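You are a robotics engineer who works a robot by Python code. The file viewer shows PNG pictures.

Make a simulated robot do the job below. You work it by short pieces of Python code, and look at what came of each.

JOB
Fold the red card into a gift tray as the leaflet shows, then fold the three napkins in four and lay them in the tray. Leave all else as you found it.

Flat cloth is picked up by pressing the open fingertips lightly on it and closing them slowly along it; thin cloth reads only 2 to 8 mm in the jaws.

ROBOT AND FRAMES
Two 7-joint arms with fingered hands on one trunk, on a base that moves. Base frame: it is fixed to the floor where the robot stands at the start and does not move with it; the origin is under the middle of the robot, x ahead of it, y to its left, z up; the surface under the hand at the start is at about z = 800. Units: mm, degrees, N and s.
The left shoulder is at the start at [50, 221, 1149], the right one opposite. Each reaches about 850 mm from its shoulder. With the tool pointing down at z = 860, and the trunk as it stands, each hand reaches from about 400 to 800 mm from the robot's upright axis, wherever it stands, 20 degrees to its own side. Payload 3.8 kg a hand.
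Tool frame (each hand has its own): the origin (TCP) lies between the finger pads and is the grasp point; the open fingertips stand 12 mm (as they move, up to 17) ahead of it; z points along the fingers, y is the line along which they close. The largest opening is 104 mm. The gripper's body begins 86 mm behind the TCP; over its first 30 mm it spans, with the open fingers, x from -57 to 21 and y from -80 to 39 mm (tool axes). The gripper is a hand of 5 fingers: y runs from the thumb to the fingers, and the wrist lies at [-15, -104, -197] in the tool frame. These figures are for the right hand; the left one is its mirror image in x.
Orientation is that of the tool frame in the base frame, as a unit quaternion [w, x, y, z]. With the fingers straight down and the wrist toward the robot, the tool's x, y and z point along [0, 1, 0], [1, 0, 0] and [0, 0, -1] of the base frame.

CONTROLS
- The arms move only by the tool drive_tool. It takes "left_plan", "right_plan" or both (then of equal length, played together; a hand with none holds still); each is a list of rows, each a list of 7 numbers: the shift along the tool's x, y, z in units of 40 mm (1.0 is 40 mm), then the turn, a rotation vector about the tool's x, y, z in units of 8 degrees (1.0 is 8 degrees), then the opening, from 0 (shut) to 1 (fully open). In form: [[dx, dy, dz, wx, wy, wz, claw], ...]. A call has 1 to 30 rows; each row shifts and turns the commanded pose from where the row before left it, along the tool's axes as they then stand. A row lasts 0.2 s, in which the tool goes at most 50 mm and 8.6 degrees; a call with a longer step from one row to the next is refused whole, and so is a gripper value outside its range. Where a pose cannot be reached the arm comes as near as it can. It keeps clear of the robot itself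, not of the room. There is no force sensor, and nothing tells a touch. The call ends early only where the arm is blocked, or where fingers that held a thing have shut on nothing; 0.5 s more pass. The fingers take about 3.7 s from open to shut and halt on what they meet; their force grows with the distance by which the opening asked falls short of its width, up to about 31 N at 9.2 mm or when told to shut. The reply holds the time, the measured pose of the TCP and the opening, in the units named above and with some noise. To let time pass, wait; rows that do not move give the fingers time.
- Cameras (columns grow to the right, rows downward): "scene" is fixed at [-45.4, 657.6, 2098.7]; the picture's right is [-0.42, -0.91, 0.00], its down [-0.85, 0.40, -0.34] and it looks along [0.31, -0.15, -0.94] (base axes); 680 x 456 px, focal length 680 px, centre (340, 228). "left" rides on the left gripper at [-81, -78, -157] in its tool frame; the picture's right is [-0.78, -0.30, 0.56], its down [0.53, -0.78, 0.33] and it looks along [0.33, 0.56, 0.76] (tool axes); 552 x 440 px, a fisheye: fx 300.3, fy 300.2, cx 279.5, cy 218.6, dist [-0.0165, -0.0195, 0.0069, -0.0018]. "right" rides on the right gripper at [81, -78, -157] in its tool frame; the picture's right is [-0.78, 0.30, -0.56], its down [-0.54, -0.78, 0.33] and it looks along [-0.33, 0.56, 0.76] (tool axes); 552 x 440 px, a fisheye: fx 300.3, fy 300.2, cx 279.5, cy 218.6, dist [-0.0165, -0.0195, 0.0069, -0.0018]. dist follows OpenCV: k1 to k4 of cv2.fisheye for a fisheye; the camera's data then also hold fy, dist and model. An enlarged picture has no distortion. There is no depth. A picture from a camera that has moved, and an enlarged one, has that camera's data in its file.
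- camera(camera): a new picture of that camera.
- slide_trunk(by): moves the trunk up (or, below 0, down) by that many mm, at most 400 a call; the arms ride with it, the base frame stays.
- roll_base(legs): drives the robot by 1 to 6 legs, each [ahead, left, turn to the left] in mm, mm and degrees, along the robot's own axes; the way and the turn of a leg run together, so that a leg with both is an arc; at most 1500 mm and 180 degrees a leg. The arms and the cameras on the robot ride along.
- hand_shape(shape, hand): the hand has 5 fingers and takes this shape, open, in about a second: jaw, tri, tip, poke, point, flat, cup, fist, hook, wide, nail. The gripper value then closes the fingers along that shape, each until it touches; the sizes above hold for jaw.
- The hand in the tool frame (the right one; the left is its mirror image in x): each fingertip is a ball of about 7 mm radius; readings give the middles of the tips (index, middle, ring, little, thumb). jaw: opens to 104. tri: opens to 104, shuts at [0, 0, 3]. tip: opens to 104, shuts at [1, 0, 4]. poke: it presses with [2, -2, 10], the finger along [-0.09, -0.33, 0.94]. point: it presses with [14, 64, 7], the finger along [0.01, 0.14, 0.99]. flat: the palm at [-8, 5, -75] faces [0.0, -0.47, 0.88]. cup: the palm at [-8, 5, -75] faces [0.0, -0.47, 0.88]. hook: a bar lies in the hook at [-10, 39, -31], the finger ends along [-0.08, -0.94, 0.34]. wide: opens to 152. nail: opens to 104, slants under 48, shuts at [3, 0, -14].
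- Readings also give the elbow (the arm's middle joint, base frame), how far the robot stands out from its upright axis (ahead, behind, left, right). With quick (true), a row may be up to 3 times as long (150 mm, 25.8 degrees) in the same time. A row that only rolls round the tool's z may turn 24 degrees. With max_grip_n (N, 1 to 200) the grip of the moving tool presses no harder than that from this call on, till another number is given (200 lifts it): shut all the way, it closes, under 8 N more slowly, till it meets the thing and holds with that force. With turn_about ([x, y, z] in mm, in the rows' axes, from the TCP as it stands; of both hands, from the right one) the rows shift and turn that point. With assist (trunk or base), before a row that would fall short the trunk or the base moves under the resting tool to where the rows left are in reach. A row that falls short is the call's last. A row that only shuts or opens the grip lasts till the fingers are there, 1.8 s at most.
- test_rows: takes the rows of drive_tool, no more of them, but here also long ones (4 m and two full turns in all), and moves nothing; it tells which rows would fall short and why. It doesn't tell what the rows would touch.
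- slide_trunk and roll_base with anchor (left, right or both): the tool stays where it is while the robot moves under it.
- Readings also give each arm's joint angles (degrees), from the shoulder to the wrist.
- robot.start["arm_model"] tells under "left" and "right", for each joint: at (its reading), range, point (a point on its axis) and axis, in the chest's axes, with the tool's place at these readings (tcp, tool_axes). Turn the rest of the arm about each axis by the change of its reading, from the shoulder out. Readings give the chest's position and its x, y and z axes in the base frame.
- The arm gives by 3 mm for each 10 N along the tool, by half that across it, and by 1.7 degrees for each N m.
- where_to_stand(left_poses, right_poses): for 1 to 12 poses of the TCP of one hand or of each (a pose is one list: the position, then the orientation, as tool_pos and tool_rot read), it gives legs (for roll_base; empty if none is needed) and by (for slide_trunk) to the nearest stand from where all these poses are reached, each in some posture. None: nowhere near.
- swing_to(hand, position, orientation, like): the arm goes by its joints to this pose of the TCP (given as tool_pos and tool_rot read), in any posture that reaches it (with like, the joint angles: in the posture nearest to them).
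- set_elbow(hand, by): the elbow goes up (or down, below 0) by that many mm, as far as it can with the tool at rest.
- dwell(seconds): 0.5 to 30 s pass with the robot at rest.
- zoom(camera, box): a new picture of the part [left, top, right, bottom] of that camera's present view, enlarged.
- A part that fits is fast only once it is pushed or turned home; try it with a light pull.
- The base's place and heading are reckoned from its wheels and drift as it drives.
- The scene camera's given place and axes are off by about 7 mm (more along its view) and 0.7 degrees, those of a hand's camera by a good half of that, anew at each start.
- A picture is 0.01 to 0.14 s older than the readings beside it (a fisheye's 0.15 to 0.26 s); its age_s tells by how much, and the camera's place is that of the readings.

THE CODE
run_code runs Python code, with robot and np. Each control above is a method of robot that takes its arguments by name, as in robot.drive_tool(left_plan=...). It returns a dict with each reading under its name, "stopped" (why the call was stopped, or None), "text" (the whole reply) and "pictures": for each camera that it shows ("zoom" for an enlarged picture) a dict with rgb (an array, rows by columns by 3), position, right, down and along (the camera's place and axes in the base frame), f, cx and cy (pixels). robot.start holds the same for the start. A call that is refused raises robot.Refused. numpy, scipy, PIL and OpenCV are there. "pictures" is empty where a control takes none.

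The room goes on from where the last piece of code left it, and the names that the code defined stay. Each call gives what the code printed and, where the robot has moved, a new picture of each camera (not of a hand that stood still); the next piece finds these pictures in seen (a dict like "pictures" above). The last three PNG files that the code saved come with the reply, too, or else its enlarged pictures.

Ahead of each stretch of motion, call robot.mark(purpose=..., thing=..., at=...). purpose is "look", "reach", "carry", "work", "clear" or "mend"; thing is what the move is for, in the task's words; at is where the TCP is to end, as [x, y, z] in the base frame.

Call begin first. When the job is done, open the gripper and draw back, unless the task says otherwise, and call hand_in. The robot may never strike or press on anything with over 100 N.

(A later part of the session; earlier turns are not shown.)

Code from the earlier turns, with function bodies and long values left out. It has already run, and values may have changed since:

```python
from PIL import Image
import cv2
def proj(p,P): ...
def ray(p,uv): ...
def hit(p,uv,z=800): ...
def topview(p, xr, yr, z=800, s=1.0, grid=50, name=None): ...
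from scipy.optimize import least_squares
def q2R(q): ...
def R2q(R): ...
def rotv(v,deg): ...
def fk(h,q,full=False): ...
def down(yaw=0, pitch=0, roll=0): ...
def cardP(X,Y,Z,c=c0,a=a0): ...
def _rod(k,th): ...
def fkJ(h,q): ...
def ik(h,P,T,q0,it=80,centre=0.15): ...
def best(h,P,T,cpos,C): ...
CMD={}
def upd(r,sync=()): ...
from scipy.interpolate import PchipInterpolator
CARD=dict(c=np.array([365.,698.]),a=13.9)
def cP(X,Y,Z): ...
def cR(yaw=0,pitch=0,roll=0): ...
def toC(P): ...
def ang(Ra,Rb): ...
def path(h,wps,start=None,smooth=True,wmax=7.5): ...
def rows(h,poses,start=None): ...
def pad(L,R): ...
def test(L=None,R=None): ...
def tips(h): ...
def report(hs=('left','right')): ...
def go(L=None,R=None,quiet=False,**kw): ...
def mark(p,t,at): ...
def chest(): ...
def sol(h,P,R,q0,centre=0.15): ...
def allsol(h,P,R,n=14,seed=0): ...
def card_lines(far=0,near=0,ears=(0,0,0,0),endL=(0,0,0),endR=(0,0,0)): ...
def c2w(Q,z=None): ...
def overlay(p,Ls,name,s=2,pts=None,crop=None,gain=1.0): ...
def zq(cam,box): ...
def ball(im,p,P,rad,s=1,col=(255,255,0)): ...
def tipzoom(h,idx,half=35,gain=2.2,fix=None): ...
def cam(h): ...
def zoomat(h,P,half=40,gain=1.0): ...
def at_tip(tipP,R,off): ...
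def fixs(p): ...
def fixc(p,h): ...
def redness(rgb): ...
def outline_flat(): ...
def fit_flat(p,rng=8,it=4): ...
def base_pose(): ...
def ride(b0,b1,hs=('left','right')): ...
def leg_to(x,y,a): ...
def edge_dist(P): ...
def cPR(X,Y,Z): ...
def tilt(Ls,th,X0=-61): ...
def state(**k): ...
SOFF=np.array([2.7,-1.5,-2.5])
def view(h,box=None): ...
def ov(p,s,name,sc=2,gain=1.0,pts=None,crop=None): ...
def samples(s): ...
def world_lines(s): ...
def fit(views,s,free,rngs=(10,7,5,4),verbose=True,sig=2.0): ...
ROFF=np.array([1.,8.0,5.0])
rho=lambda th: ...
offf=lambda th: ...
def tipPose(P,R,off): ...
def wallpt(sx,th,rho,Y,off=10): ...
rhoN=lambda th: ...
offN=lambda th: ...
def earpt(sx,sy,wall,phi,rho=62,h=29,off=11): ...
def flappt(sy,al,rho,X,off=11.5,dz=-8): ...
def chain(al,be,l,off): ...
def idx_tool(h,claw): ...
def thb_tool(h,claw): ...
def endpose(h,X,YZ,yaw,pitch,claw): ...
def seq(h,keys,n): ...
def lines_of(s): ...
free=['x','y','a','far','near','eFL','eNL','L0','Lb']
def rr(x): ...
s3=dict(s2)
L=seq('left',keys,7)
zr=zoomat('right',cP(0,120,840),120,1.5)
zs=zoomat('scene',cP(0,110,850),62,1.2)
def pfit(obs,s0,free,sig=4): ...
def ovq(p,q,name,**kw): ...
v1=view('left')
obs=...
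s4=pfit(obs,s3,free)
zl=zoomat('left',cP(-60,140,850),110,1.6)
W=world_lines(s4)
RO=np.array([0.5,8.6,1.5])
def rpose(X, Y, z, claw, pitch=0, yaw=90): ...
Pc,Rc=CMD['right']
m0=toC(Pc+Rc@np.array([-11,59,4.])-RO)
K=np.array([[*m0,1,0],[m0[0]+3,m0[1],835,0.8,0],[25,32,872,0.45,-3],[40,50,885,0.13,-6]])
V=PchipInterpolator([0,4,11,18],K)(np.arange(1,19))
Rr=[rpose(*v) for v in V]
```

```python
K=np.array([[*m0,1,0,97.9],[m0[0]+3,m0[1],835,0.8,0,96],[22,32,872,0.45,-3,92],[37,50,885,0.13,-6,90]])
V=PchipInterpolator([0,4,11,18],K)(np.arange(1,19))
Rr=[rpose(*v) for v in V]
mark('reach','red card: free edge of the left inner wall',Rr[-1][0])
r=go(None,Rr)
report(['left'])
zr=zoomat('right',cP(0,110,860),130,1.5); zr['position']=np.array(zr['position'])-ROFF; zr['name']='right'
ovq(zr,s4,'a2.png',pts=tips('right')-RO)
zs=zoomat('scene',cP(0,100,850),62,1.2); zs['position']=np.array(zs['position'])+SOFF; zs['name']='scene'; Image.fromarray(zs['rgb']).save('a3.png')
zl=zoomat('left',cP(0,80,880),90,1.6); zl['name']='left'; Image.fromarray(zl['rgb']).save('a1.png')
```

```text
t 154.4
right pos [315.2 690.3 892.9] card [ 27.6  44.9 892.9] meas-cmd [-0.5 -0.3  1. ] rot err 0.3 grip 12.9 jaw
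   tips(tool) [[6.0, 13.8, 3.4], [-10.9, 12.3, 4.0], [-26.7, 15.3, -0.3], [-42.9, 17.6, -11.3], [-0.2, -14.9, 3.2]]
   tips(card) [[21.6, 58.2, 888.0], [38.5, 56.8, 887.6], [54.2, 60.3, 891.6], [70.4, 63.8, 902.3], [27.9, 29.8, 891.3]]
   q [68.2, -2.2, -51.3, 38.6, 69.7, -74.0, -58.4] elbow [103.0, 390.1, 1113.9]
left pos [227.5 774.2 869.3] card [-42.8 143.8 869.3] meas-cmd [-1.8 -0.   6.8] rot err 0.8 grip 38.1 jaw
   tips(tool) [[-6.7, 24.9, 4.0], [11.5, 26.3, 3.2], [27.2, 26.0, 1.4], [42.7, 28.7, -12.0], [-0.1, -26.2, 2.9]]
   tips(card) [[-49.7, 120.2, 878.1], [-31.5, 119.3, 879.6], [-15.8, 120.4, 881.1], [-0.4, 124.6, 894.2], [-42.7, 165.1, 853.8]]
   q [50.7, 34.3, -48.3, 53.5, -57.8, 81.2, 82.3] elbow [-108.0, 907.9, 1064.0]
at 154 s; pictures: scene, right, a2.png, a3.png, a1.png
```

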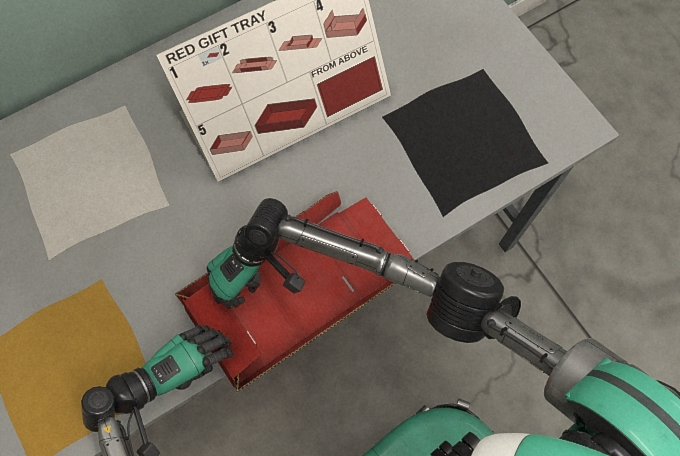

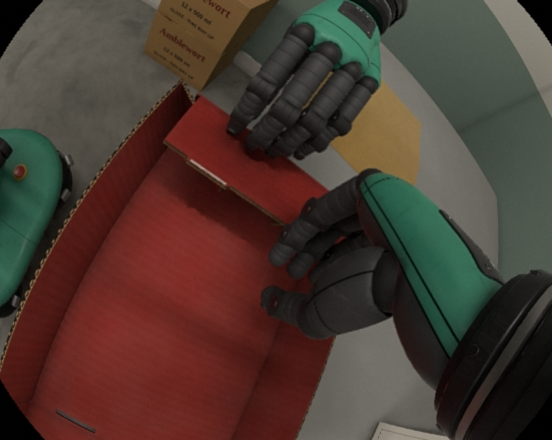

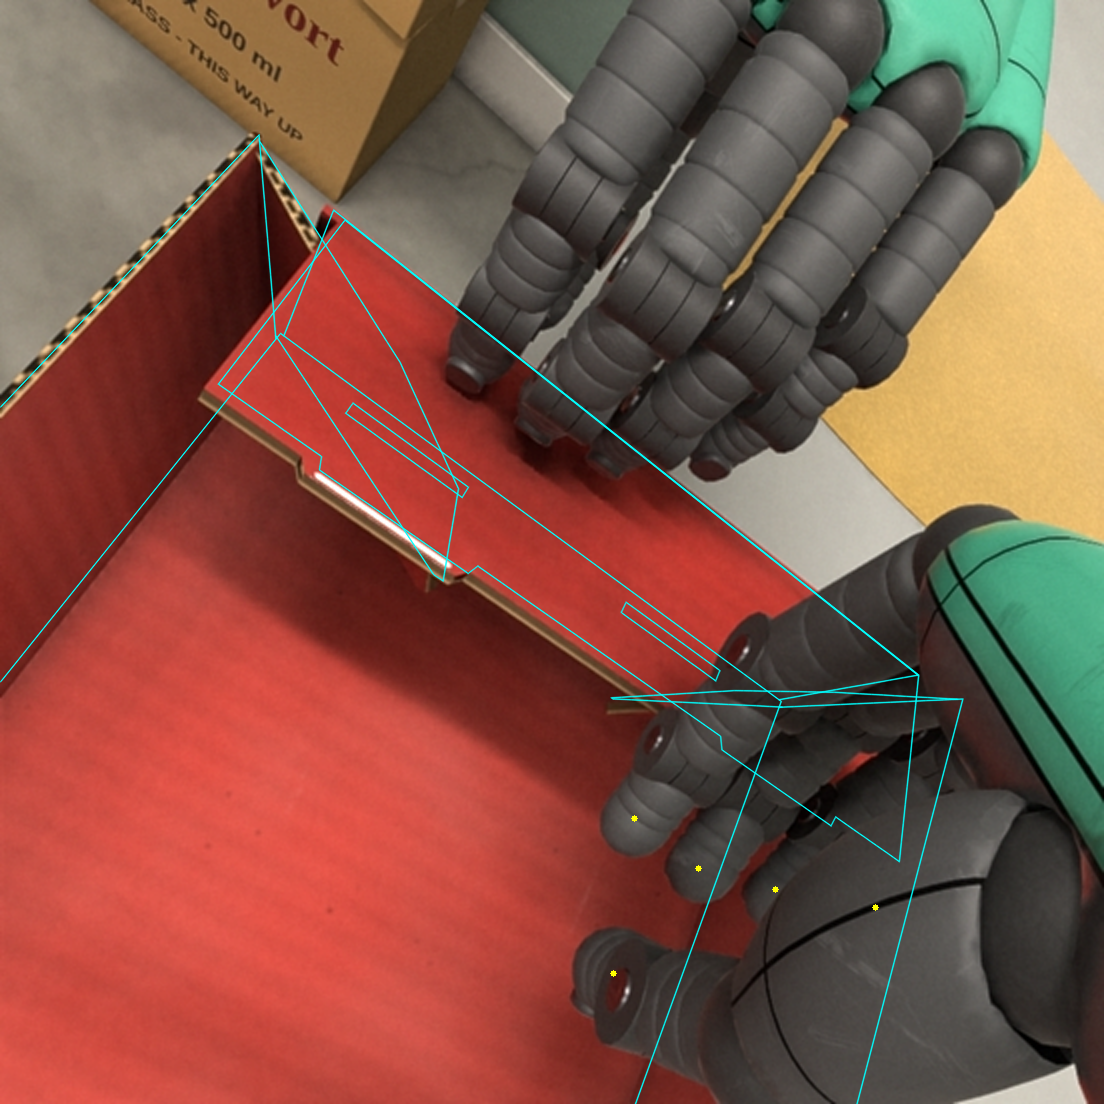

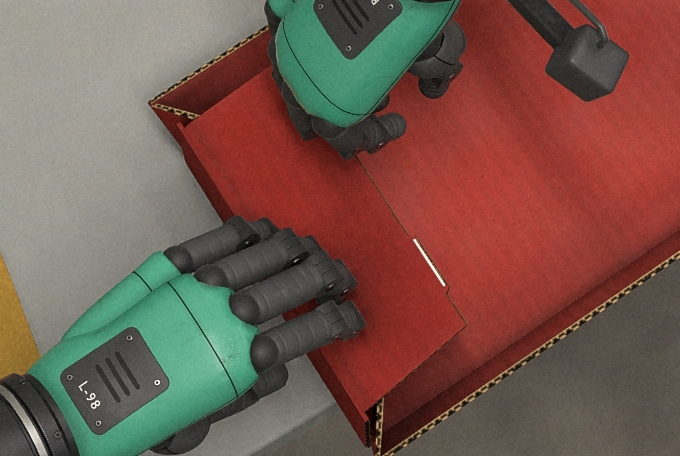

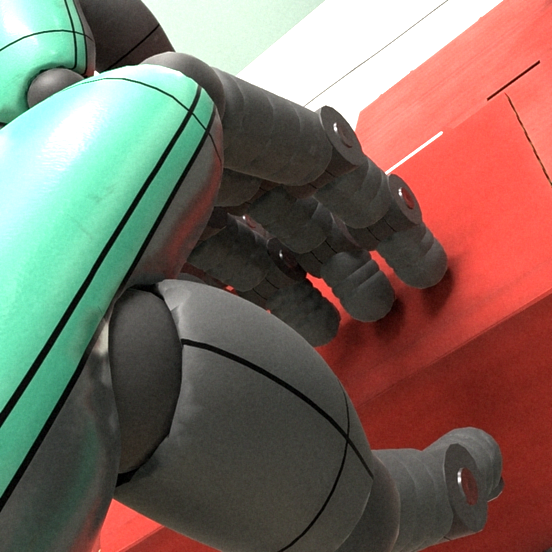

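```python
v1=view('left')
obs=[(zr,(8,1),(259,138),2),(zr,(11,2),(329,209),2),(zr,(12,10),(202,394),2),(zr,(12,8),(299,476),2),(zr,(12,7),(452,580),2),(zr,(9,3),(431,589),2),(zr,(6,3),(608,712),2),
 (zs,(5,1),(150,103),1),(zs,(12,10),(466,326),1),(zs,(11,1),(179,124),1),
 (zl,(12,10),(505,93),1)]
s5=pfit(obs,s4,['x','y','far','near','eFL','eNL','L0','Lb'])
W=world_lines(s5); print(toC(W[11]).tolist()); print(toC(W[12]).tolist()); print('edge in right-told',toC(W[12][[1,3,4,5,6]]+ROFF+s5['o']['right']).tolist())
ovq(v1,s5,'a1.png',pts=tips('left')); ovq(zs,s5,'a3.png',pts=np.vstack([tips('left'),tips('right')-RO]))
```

```text
{'x': 296.1, 'y': 639.4, 'far': 71.2, 'near': 73.1, 'eFL': 126.1, 'eNL': 124.3, 'L0': 98.8, 'Lb': 69.3} [-0.9  0.1 -2.7  0.7 -0.5 -0.7]
[[0.1, -0.3], [-0.4, -0.6], [0.2, -0.1], [0.9, 0.7], [0.2, 0.4], [0.0, 0.1], [-0.9, 0.0], [-0.4, -0.7], [-0.2, 1.3], [0.7, -0.2], [-0.0, -0.1]]
[[88.9, 146.8, 803.4], [88.9, 136.9, 867.1], [-90.1, 136.9, 867.1], [-90.1, 146.8, 803.4]]
[[85.3, 132.8, 871.5], [82.1, 73.7, 883.9], [62.3, 73.8, 883.9], [61.3, 70.8, 884.5], [30.3, 70.8, 884.5], [29.3, 73.8, 883.9], [-30.7, 73.8, 883.9], [-31.7, 70.8, 884.5], [-62.7, 70.8, 884.5], [-63.7, 73.8, 883.9], [-83.5, 73.8, 883.9], [-86.7, 132.8, 871.5], [85.3, 132.8, 871.5]]
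edge in right-told [[83.7, 81.6, 886.2], [62.9, 78.7, 886.8], [31.9, 78.7, 886.8], [30.9, 81.7, 886.2], [-29.1, 81.7, 886.2]]
at 154 s; pictures: a1.png, a3.png
```

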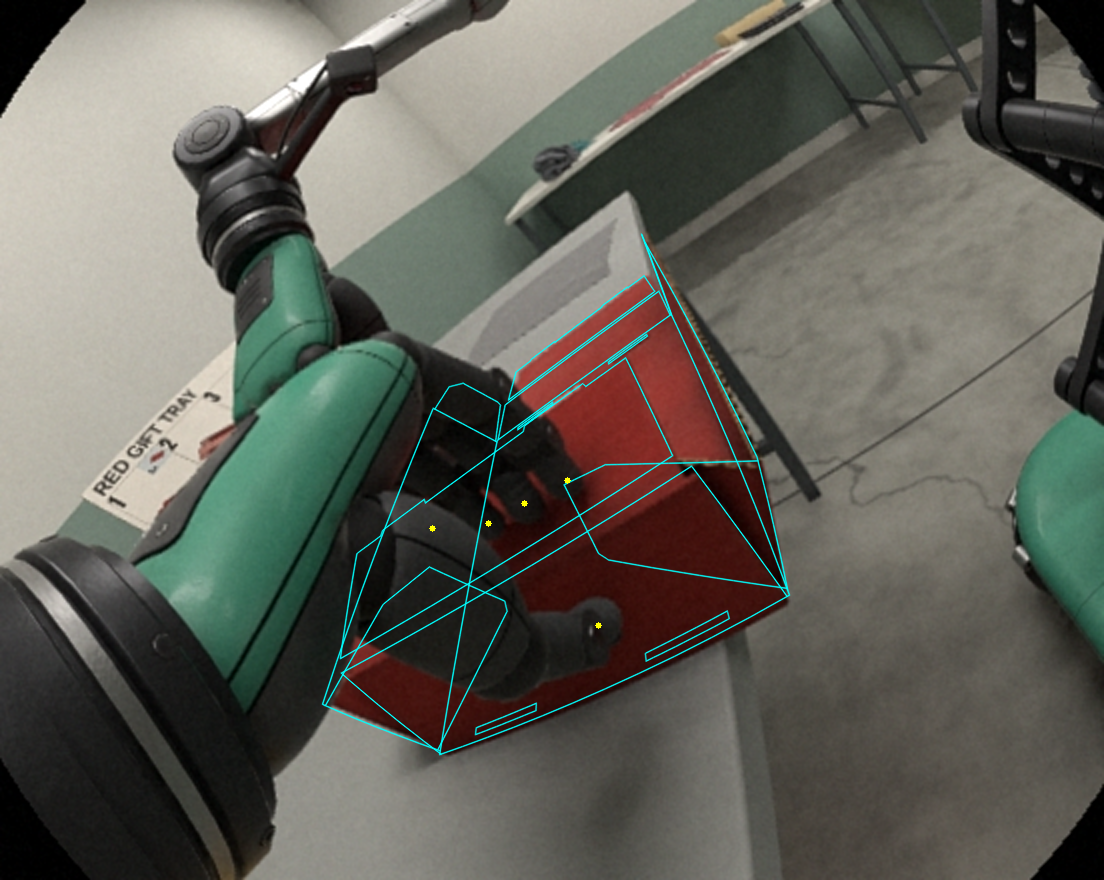

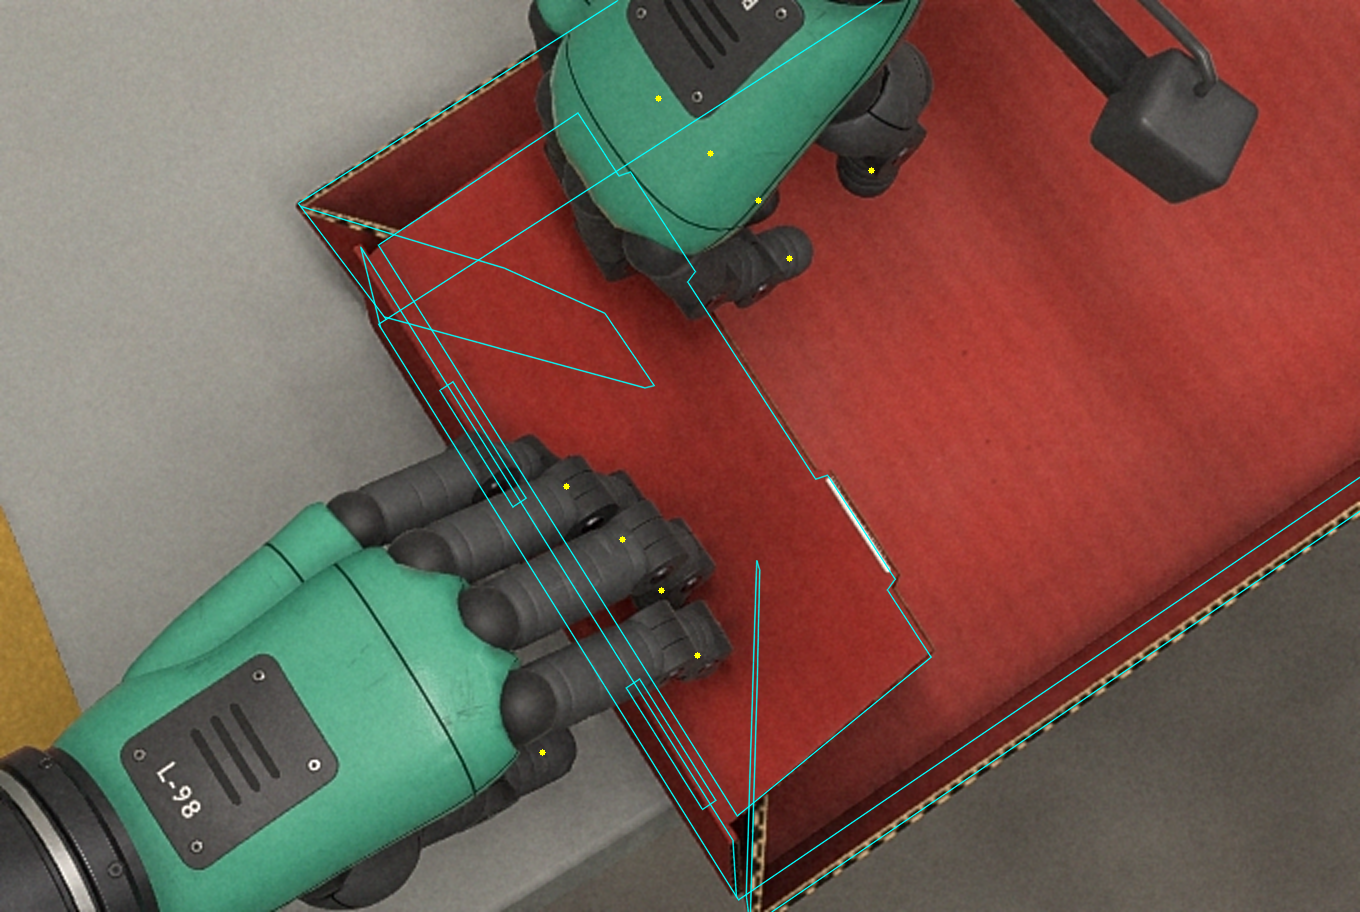

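```python
K=np.array([[37,50,885,0.13,-6,90],[37,60,881.5,0.13,-6,90],[37,66,874,0.13,-6,90],[37,73,866,0.13,-6,90]])
V=PchipInterpolator([0,3,7,13],K)(np.arange(1,14)); Rr=[rpose(*v) for v in V]
Pc,Rc=CMD['left']; Ic=toC(Pc+Rc@idx_tool('left',0.35)); print(Ic)
KL=np.array([[*Ic,90,29,0.35],[*Ic,90,29,0.35],[Ic[0],Ic[1]-1,881,90,29,0.35],[Ic[0],102,883,90,28,0.5]])
V=PchipInterpolator([0,3,7,13],KL)(np.arange(1,14)); L=[endpose('left',v[0],v[1:3],v[3],v[4],v[5]) for v in V]
mark('work','red card: left inner wall over the ears',Rr[-1][0])
r=go(L,Rr)
def looks(P=(0,110,850),hr=130,hs=62,hl=110,Pl=(-50,130,855)):
    global zr,zs,zl,v1
    zr=zoomat('right',cP(*P),hr,1.5); zr['position']=np.array(zr['position'])-ROFF; zr['name']='right'
    Image.fromarray(cv2.resize(zr['rgb'],None,fx=2,fy=2,interpolation=cv2.INTER_CUBIC)).save('a2.png')
    zs=zoomat('scene',cP(*P),hs,1.2); zs['position']=np.array(zs['position'])+SOFF; zs['name']='scene'
    Image.fromarray(cv2.resize(zs['rgb'],None,fx=2,fy=2,interpolation=cv2.INTER_CUBIC)).save('a3.png')
    zl=zoomat('left',cP(*Pl),hl,1.5); zl['name']='left'; Image.fromarray(zl['rgb']).save('a1.png')
looks()
```

```text
[-46.8 120.5 871.6]
t 158.1
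left pos [228.8 762.5 872. ] card [-43.7 132.  872. ] meas-cmd [-2.7 -0.5  1.3] rot err 0.1 grip 53.2 jaw
   tips(tool) [[-6.8, 32.2, 4.0], [11.2, 33.0, 3.9], [27.1, 34.6, 0.7], [42.3, 36.0, -12.2], [0.2, -35.9, 3.9]]
   tips(card) [[-50.6, 101.8, 883.7], [-32.6, 101.1, 884.1], [-16.7, 101.2, 887.7], [-1.5, 106.0, 899.7], [-43.5, 161.9, 851.6]]
   q [50.7, 34.6, -49.1, 56.8, -59.1, 79.0, 85.2] elbow [-108.9, 908.0, 1064.0]
right pos [311.2 714.4 879.8] card [ 28.2  69.3 879.8] meas-cmd [-0.1  1.3  6.9] rot err 0.8 grip 13.3 jaw
   tips(tool) [[6.0, 13.8, 3.4], [-10.8, 11.3, 4.3], [-26.7, 15.3, -0.3], [-42.9, 17.6, -11.3], [-0.2, -14.9, 3.2]]
   tips(card) [[22.1, 82.7, 875.0], [39.0, 80.3, 874.5], [54.8, 84.8, 878.9], [70.9, 88.2, 889.7], [28.5, 54.2, 878.0]]
   q [76.9, -5.9, -77.1, 26.9, 97.1, -64.0, -62.4] elbow [103.2, 415.9, 1144.9]
at 158 s; pictures: scene, right, left, a2.png, a3.png, a1.png
```

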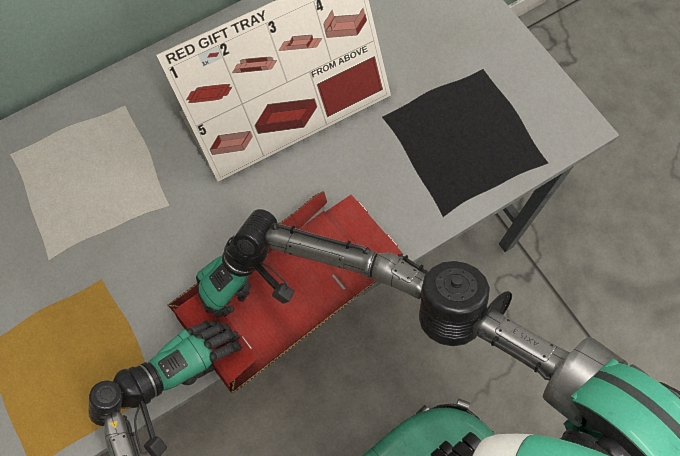

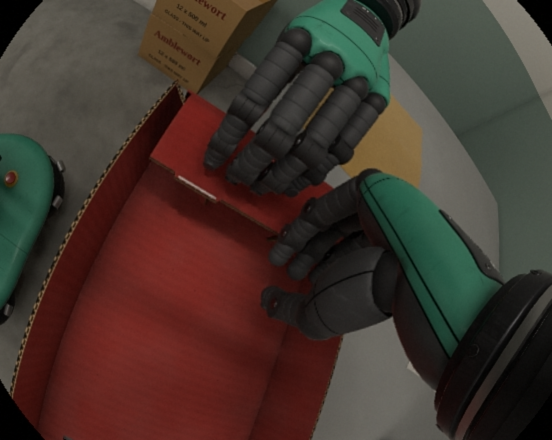

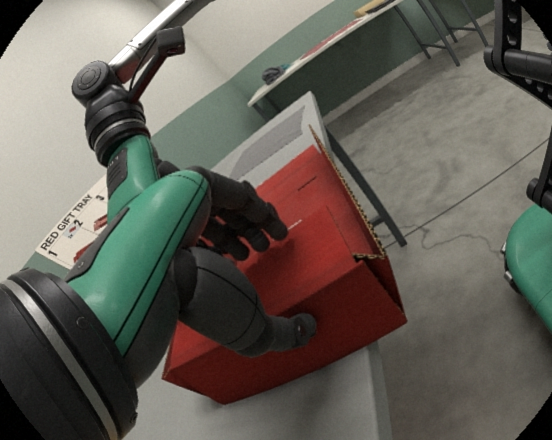

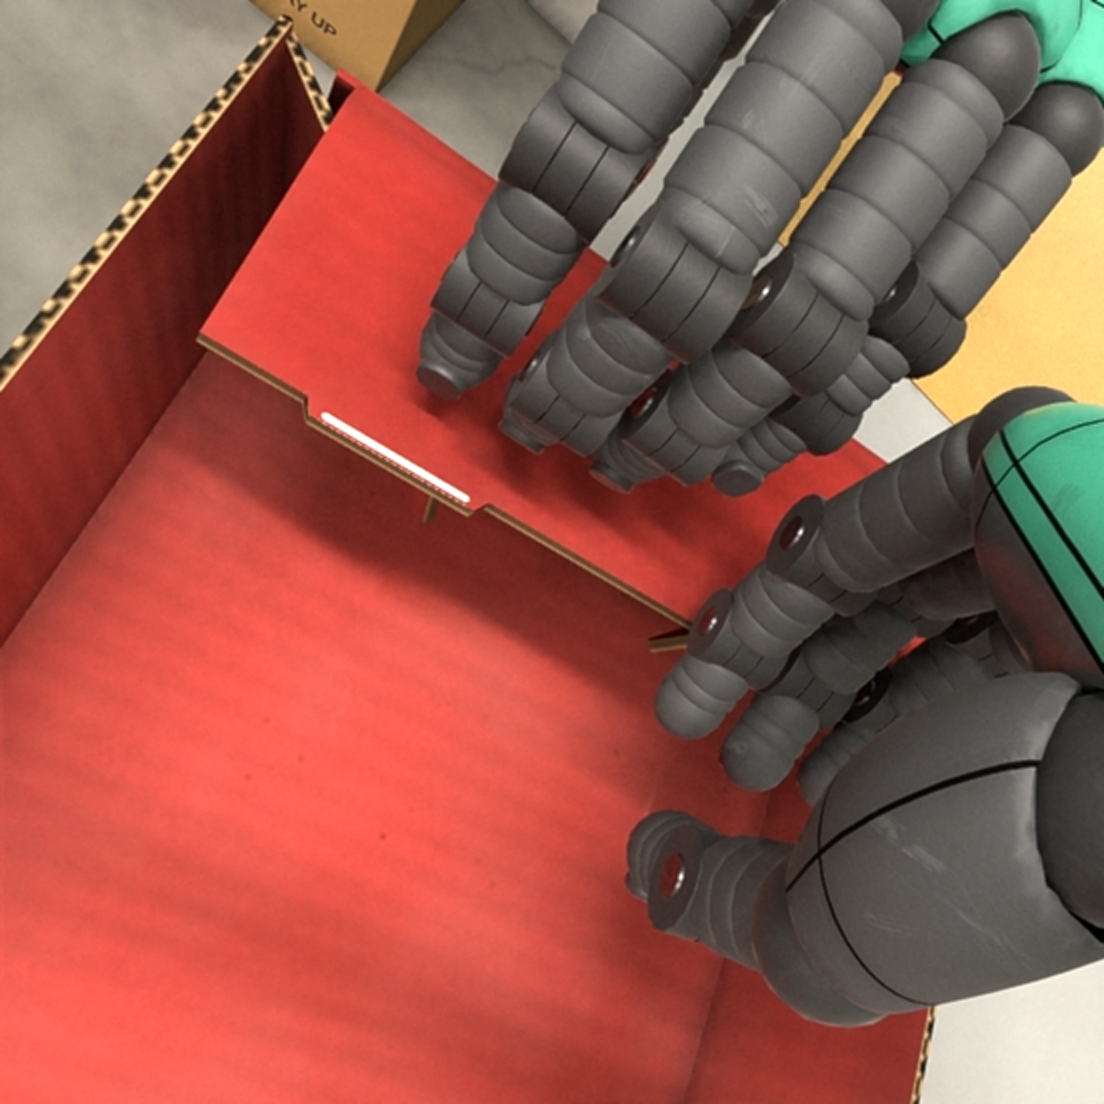

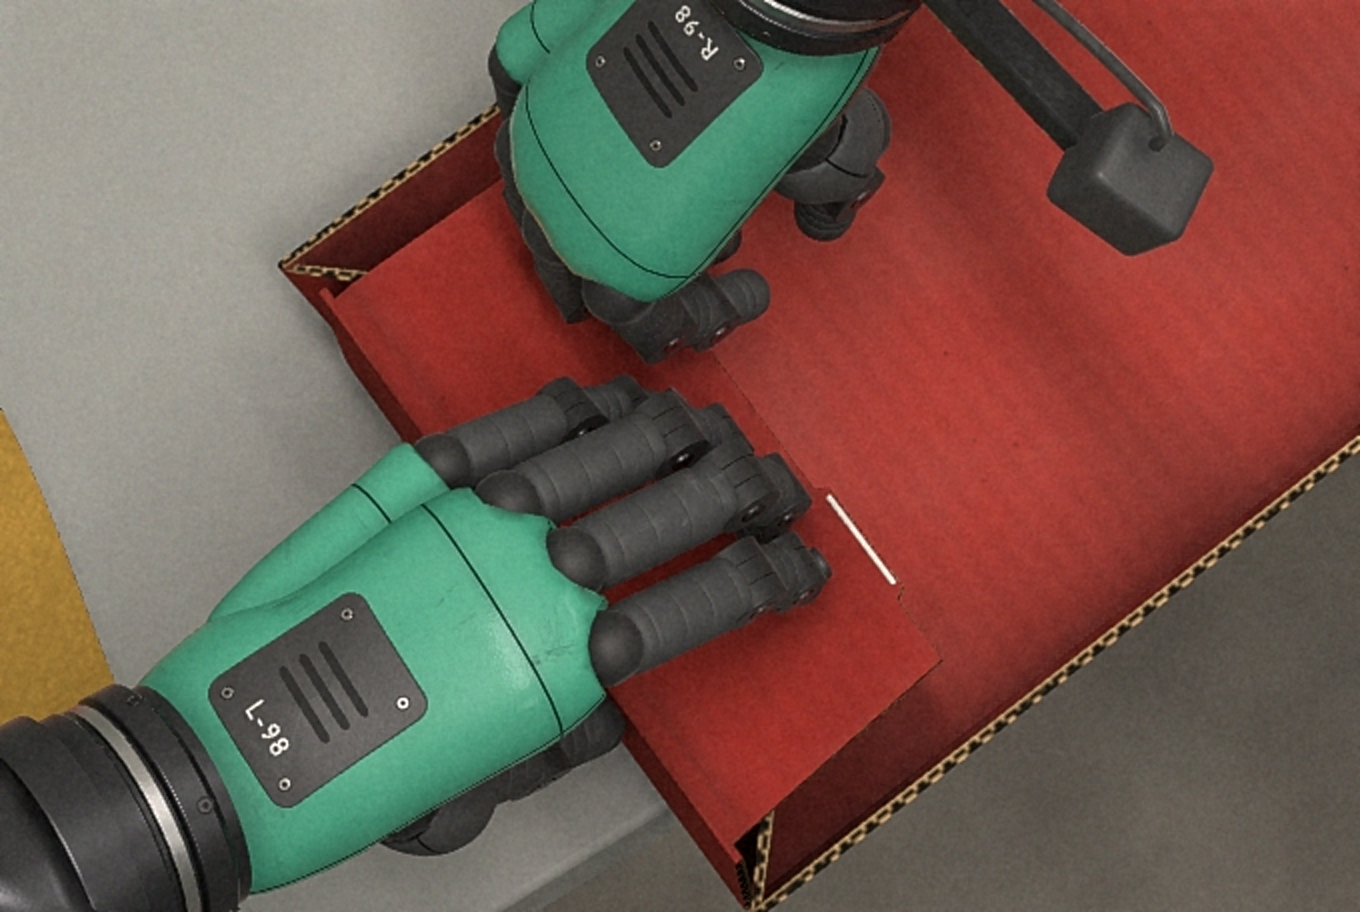

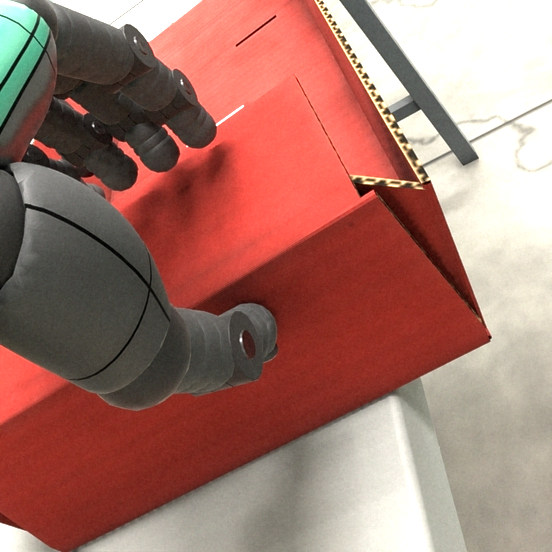

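```python
v1=view('left')
obs=[(zr,(8,1),(288,20),2),(zr,(11,2),(339,72),2),(zr,(12,10),(200,338),2),(zr,(12,8),(306,416),2),(zr,(12,7),(470,512),2),(zr,(9,3),(427,521),2),(zr,(6,3),(651,650),2),
 (zs,(5,1),(281,264),2),(zs,(12,10),(940,661),2),(zs,(11,1),(320,292),2),(zs,(8,1),(756,908),2),
 (zl,(12,10),(296,75),1),(zl,(8,1),(427,183),1),(zl,(11,2),(376,192),1),(zl,(11,3),(491,339),1),(v1,(11,0),(223,404),1)]
s6=pfit(obs,s5,['x','y','a','far','near','eFL','eNL','L0','Lb'])
W=world_lines(s6)
for k in (6,9,11,12): print(toC(W[k]).tolist())
ovq(v1,s6,'a1.png',pts=tips('left')); ovq(zs,s6,'a3.png',pts=np.vstack([tips('left'),tips('right')-RO])); ovq(zr,s6,'a2.png')
```

```text
{'x': 297.7, 'y': 657.6, 'a': 14.9, 'far': 77.3, 'near': 79.9, 'eFL': 133.2, 'eNL': 131.3, 'L0': 96.7, 'Lb': 83.5} [-0.5 -3.1 -2.1  2.2 -3.  -0.6]
[[-0.0, 0.5], [-0.3, -0.7], [-0.2, -0.8], [0.9, 0.4], [0.7, 0.1], [0.0, 0.1], [-0.8, 0.1], [-0.3, -0.4], [-0.2, 0.5], [1.5, -0.6], [-0.5, 0.7], [-0.1, 1.1], [-0.1, -0.4], [-0.8, -1.7], [0.9, -1.9], [-1.1, 2.7]]
[[97.3, 169.1, 861.9], [57.2, 125.8, 866.5], [38.1, 107.3, 859.1], [29.6, 106.7, 821.2], [31.6, 109.5, 817.5], [84.4, 168.2, 804.7]]
[[-106.9, 154.5, 862.5], [-59.7, 118.9, 865.3], [-38.0, 103.9, 857.1], [-31.2, 104.4, 818.9], [-33.8, 106.8, 815.2], [-96.6, 155.2, 804.7]]
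[[83.0, 170.4, 803.4], [83.5, 162.9, 867.5], [-95.0, 150.1, 867.5], [-95.5, 157.6, 803.4]]
[[80.4, 158.1, 871.4], [81.5, 97.8, 871.2], [61.7, 96.3, 871.2], [61.0, 93.3, 871.2], [30.0, 91.1, 871.2], [28.8, 94.0, 871.2], [-31.0, 89.7, 871.2], [-31.8, 86.6, 871.2], [-62.7, 84.4, 871.2], [-63.9, 87.3, 871.2], [-83.7, 85.9, 871.2], [-91.2, 145.8, 871.4], [80.4, 158.1, 871.4]]
at 158 s; pictures: a1.png, a3.png, a2.png
```

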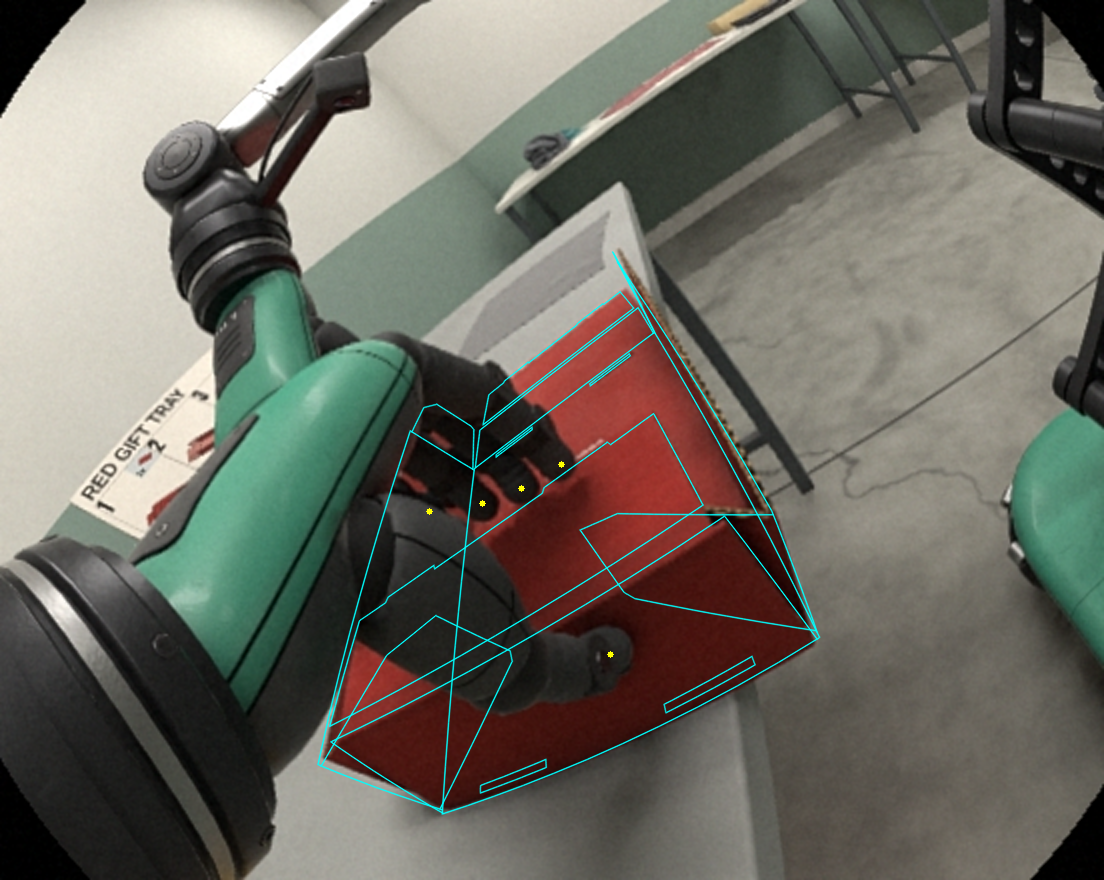

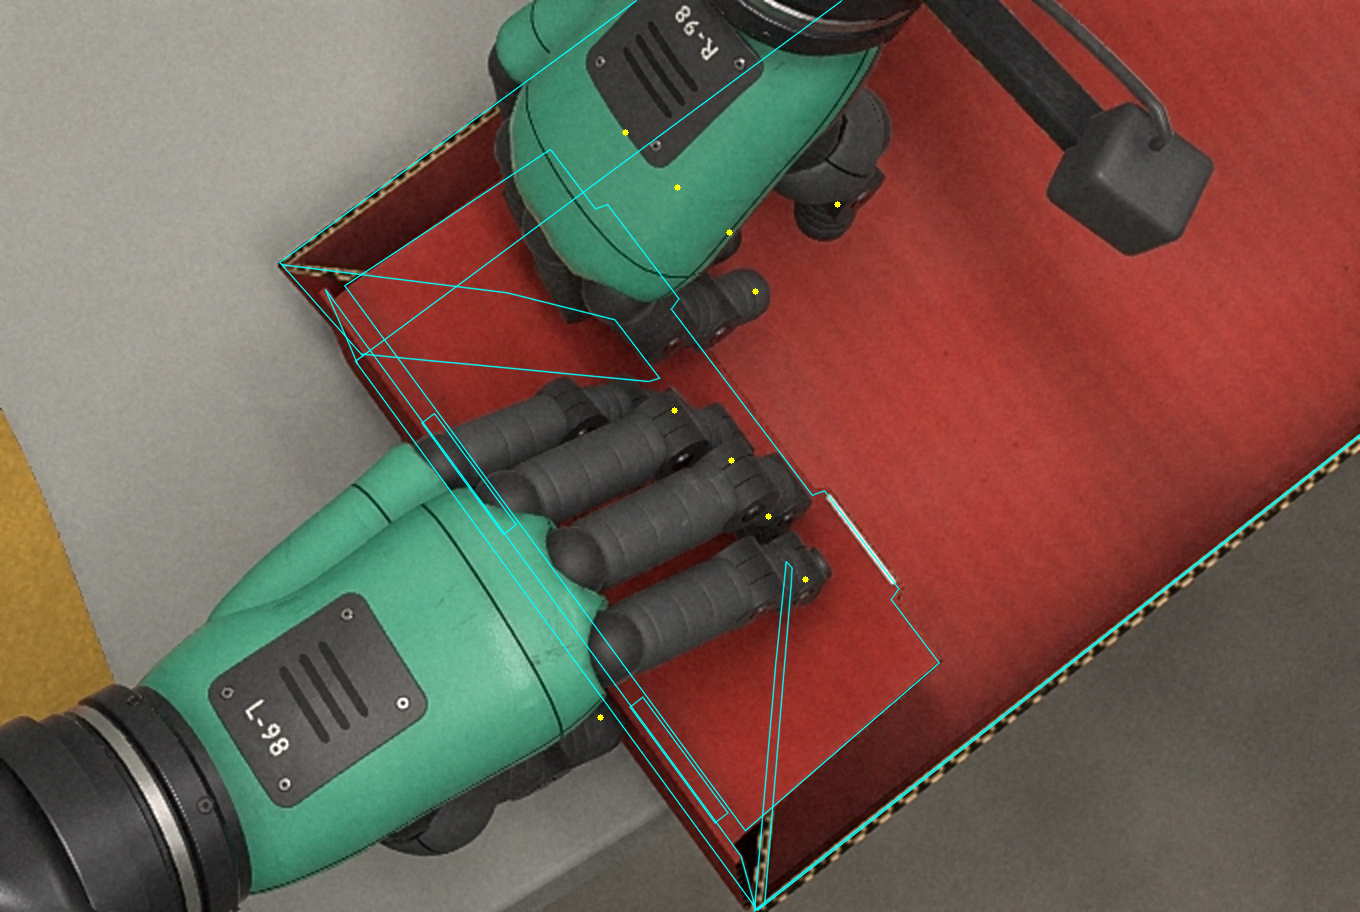

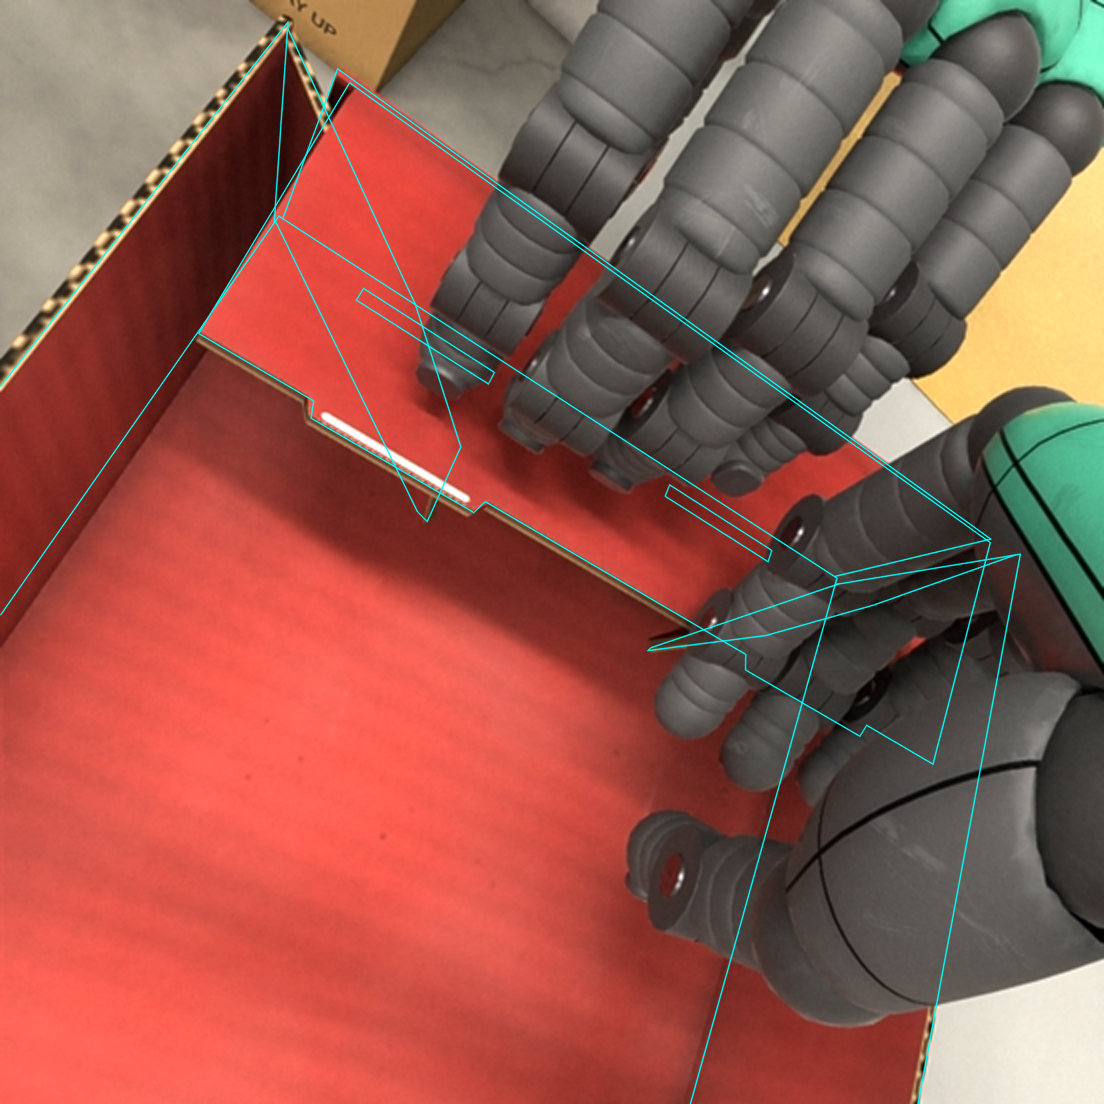

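```python
s=dict(s6); CARD['c']=np.array([297.7,657.6]); CARD['a']=14.9
Pc,Rc=CMD['left']; Ic=toC(Pc+Rc@idx_tool('left',0.5)); print(Ic,toC(tips('left')).tolist())
# free-air offset of the left arm, taken out of the aims
LO=np.array([-2.5,-0.5,1.2])
def lpose(X,Y,z,yaw,pitch,claw):
    P,R,c=endpose('left',X,(Y,z),yaw,pitch,claw); return (P-LO,R,c)
I0=toC(Pc+LO+Rc@idx_tool('left',0.5))
KL=np.array([[*I0,94.1,28,0.5],[-53,70,881,91,27,0.76],[-54,64.5,873,90,27,0.82]])
V=PchipInterpolator([0,6,9],KL)(np.arange(1,10)); L=[lpose(*v) for v in V]
for p in L: print(toC(p[0]+LO+p[1]@idx_tool('left',p[2])),toC(p[0]+LO+p[1]@thb_tool('left',p[2])))
mark('mend','red card: left inner wall, ears too far in',L[-1][0])
r=go(L,None); report(['right'])
looks()
```

```text
[-44.8  89.4 883. ] [[-48.6, 89.4, 883.7], [-30.7, 87.4, 884.1], [-14.8, 86.4, 887.7], [0.7, 90.1, 899.7], [-37.3, 148.8, 851.6]]
[-48.7  85.5 884.1] [-38.7 148.9 851.4]
[-49.8  81.7 883.8] [-40.3 150.1 848.9]
[-50.8  78.3 883.3] [-41.7 151.2 846.4]
[-51.7  75.2 882.7] [-43.1 152.1 844.1]
[-52.4  72.4 881.9] [-44.4 152.7 841.8]
[-53.  70. 881.] [-45.4 153.1 839.5]
[-53.4  67.9 879.2] [-46.4 153.2 836.6]
[-53.8  66.  876.4] [-47.2 153.3 832.8]
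[-54.   64.5 873. ] [-47.9 153.2 828.7]
t 160.6
left pos [224.  751.2 853.5] card [-47.2 109.4 853.5] meas-cmd [-1.4 -0.4  1.1] rot err 0.3 grip 88.2 jaw
   tips(tool) [[-5.8, 49.1, 4.0], [11.1, 48.7, 3.9], [28.0, 50.0, -0.5], [43.1, 49.3, -15.3], [-0.4, -52.0, 3.3]]
   tips(card) [[-53.1, 63.8, 872.0], [-36.2, 64.1, 871.9], [-19.3, 64.9, 876.5], [-4.2, 72.2, 889.4], [-47.4, 154.4, 827.2]]
   q [46.4, 37.1, -49.2, 63.8, -60.2, 71.3, 88.1] elbow [-128.9, 915.1, 1054.1]
right pos [312.7 714.8 876.9] card [ 29.2  51.4 876.9] meas-cmd [1.4 1.7 4. ] rot err 0.7 grip 13.6 jaw
   tips(tool) [[6.0, 13.8, 3.4], [-11.4, 16.3, 5.4], [-26.7, 15.3, -0.3], [-42.9, 17.6, -11.3], [-0.2, -14.9, 3.2]]
   tips(card) [[24.1, 65.2, 872.2], [41.7, 66.3, 870.1], [56.9, 64.9, 875.9], [73.2, 67.1, 886.8], [28.4, 36.3, 875.1]]
   q [76.8, -6.4, -77.0, 25.9, 97.2, -63.9, -62.9] elbow [102.0, 417.0, 1145.0]
at 161 s; pictures: scene, left, a2.png, a3.png, a1.png
```

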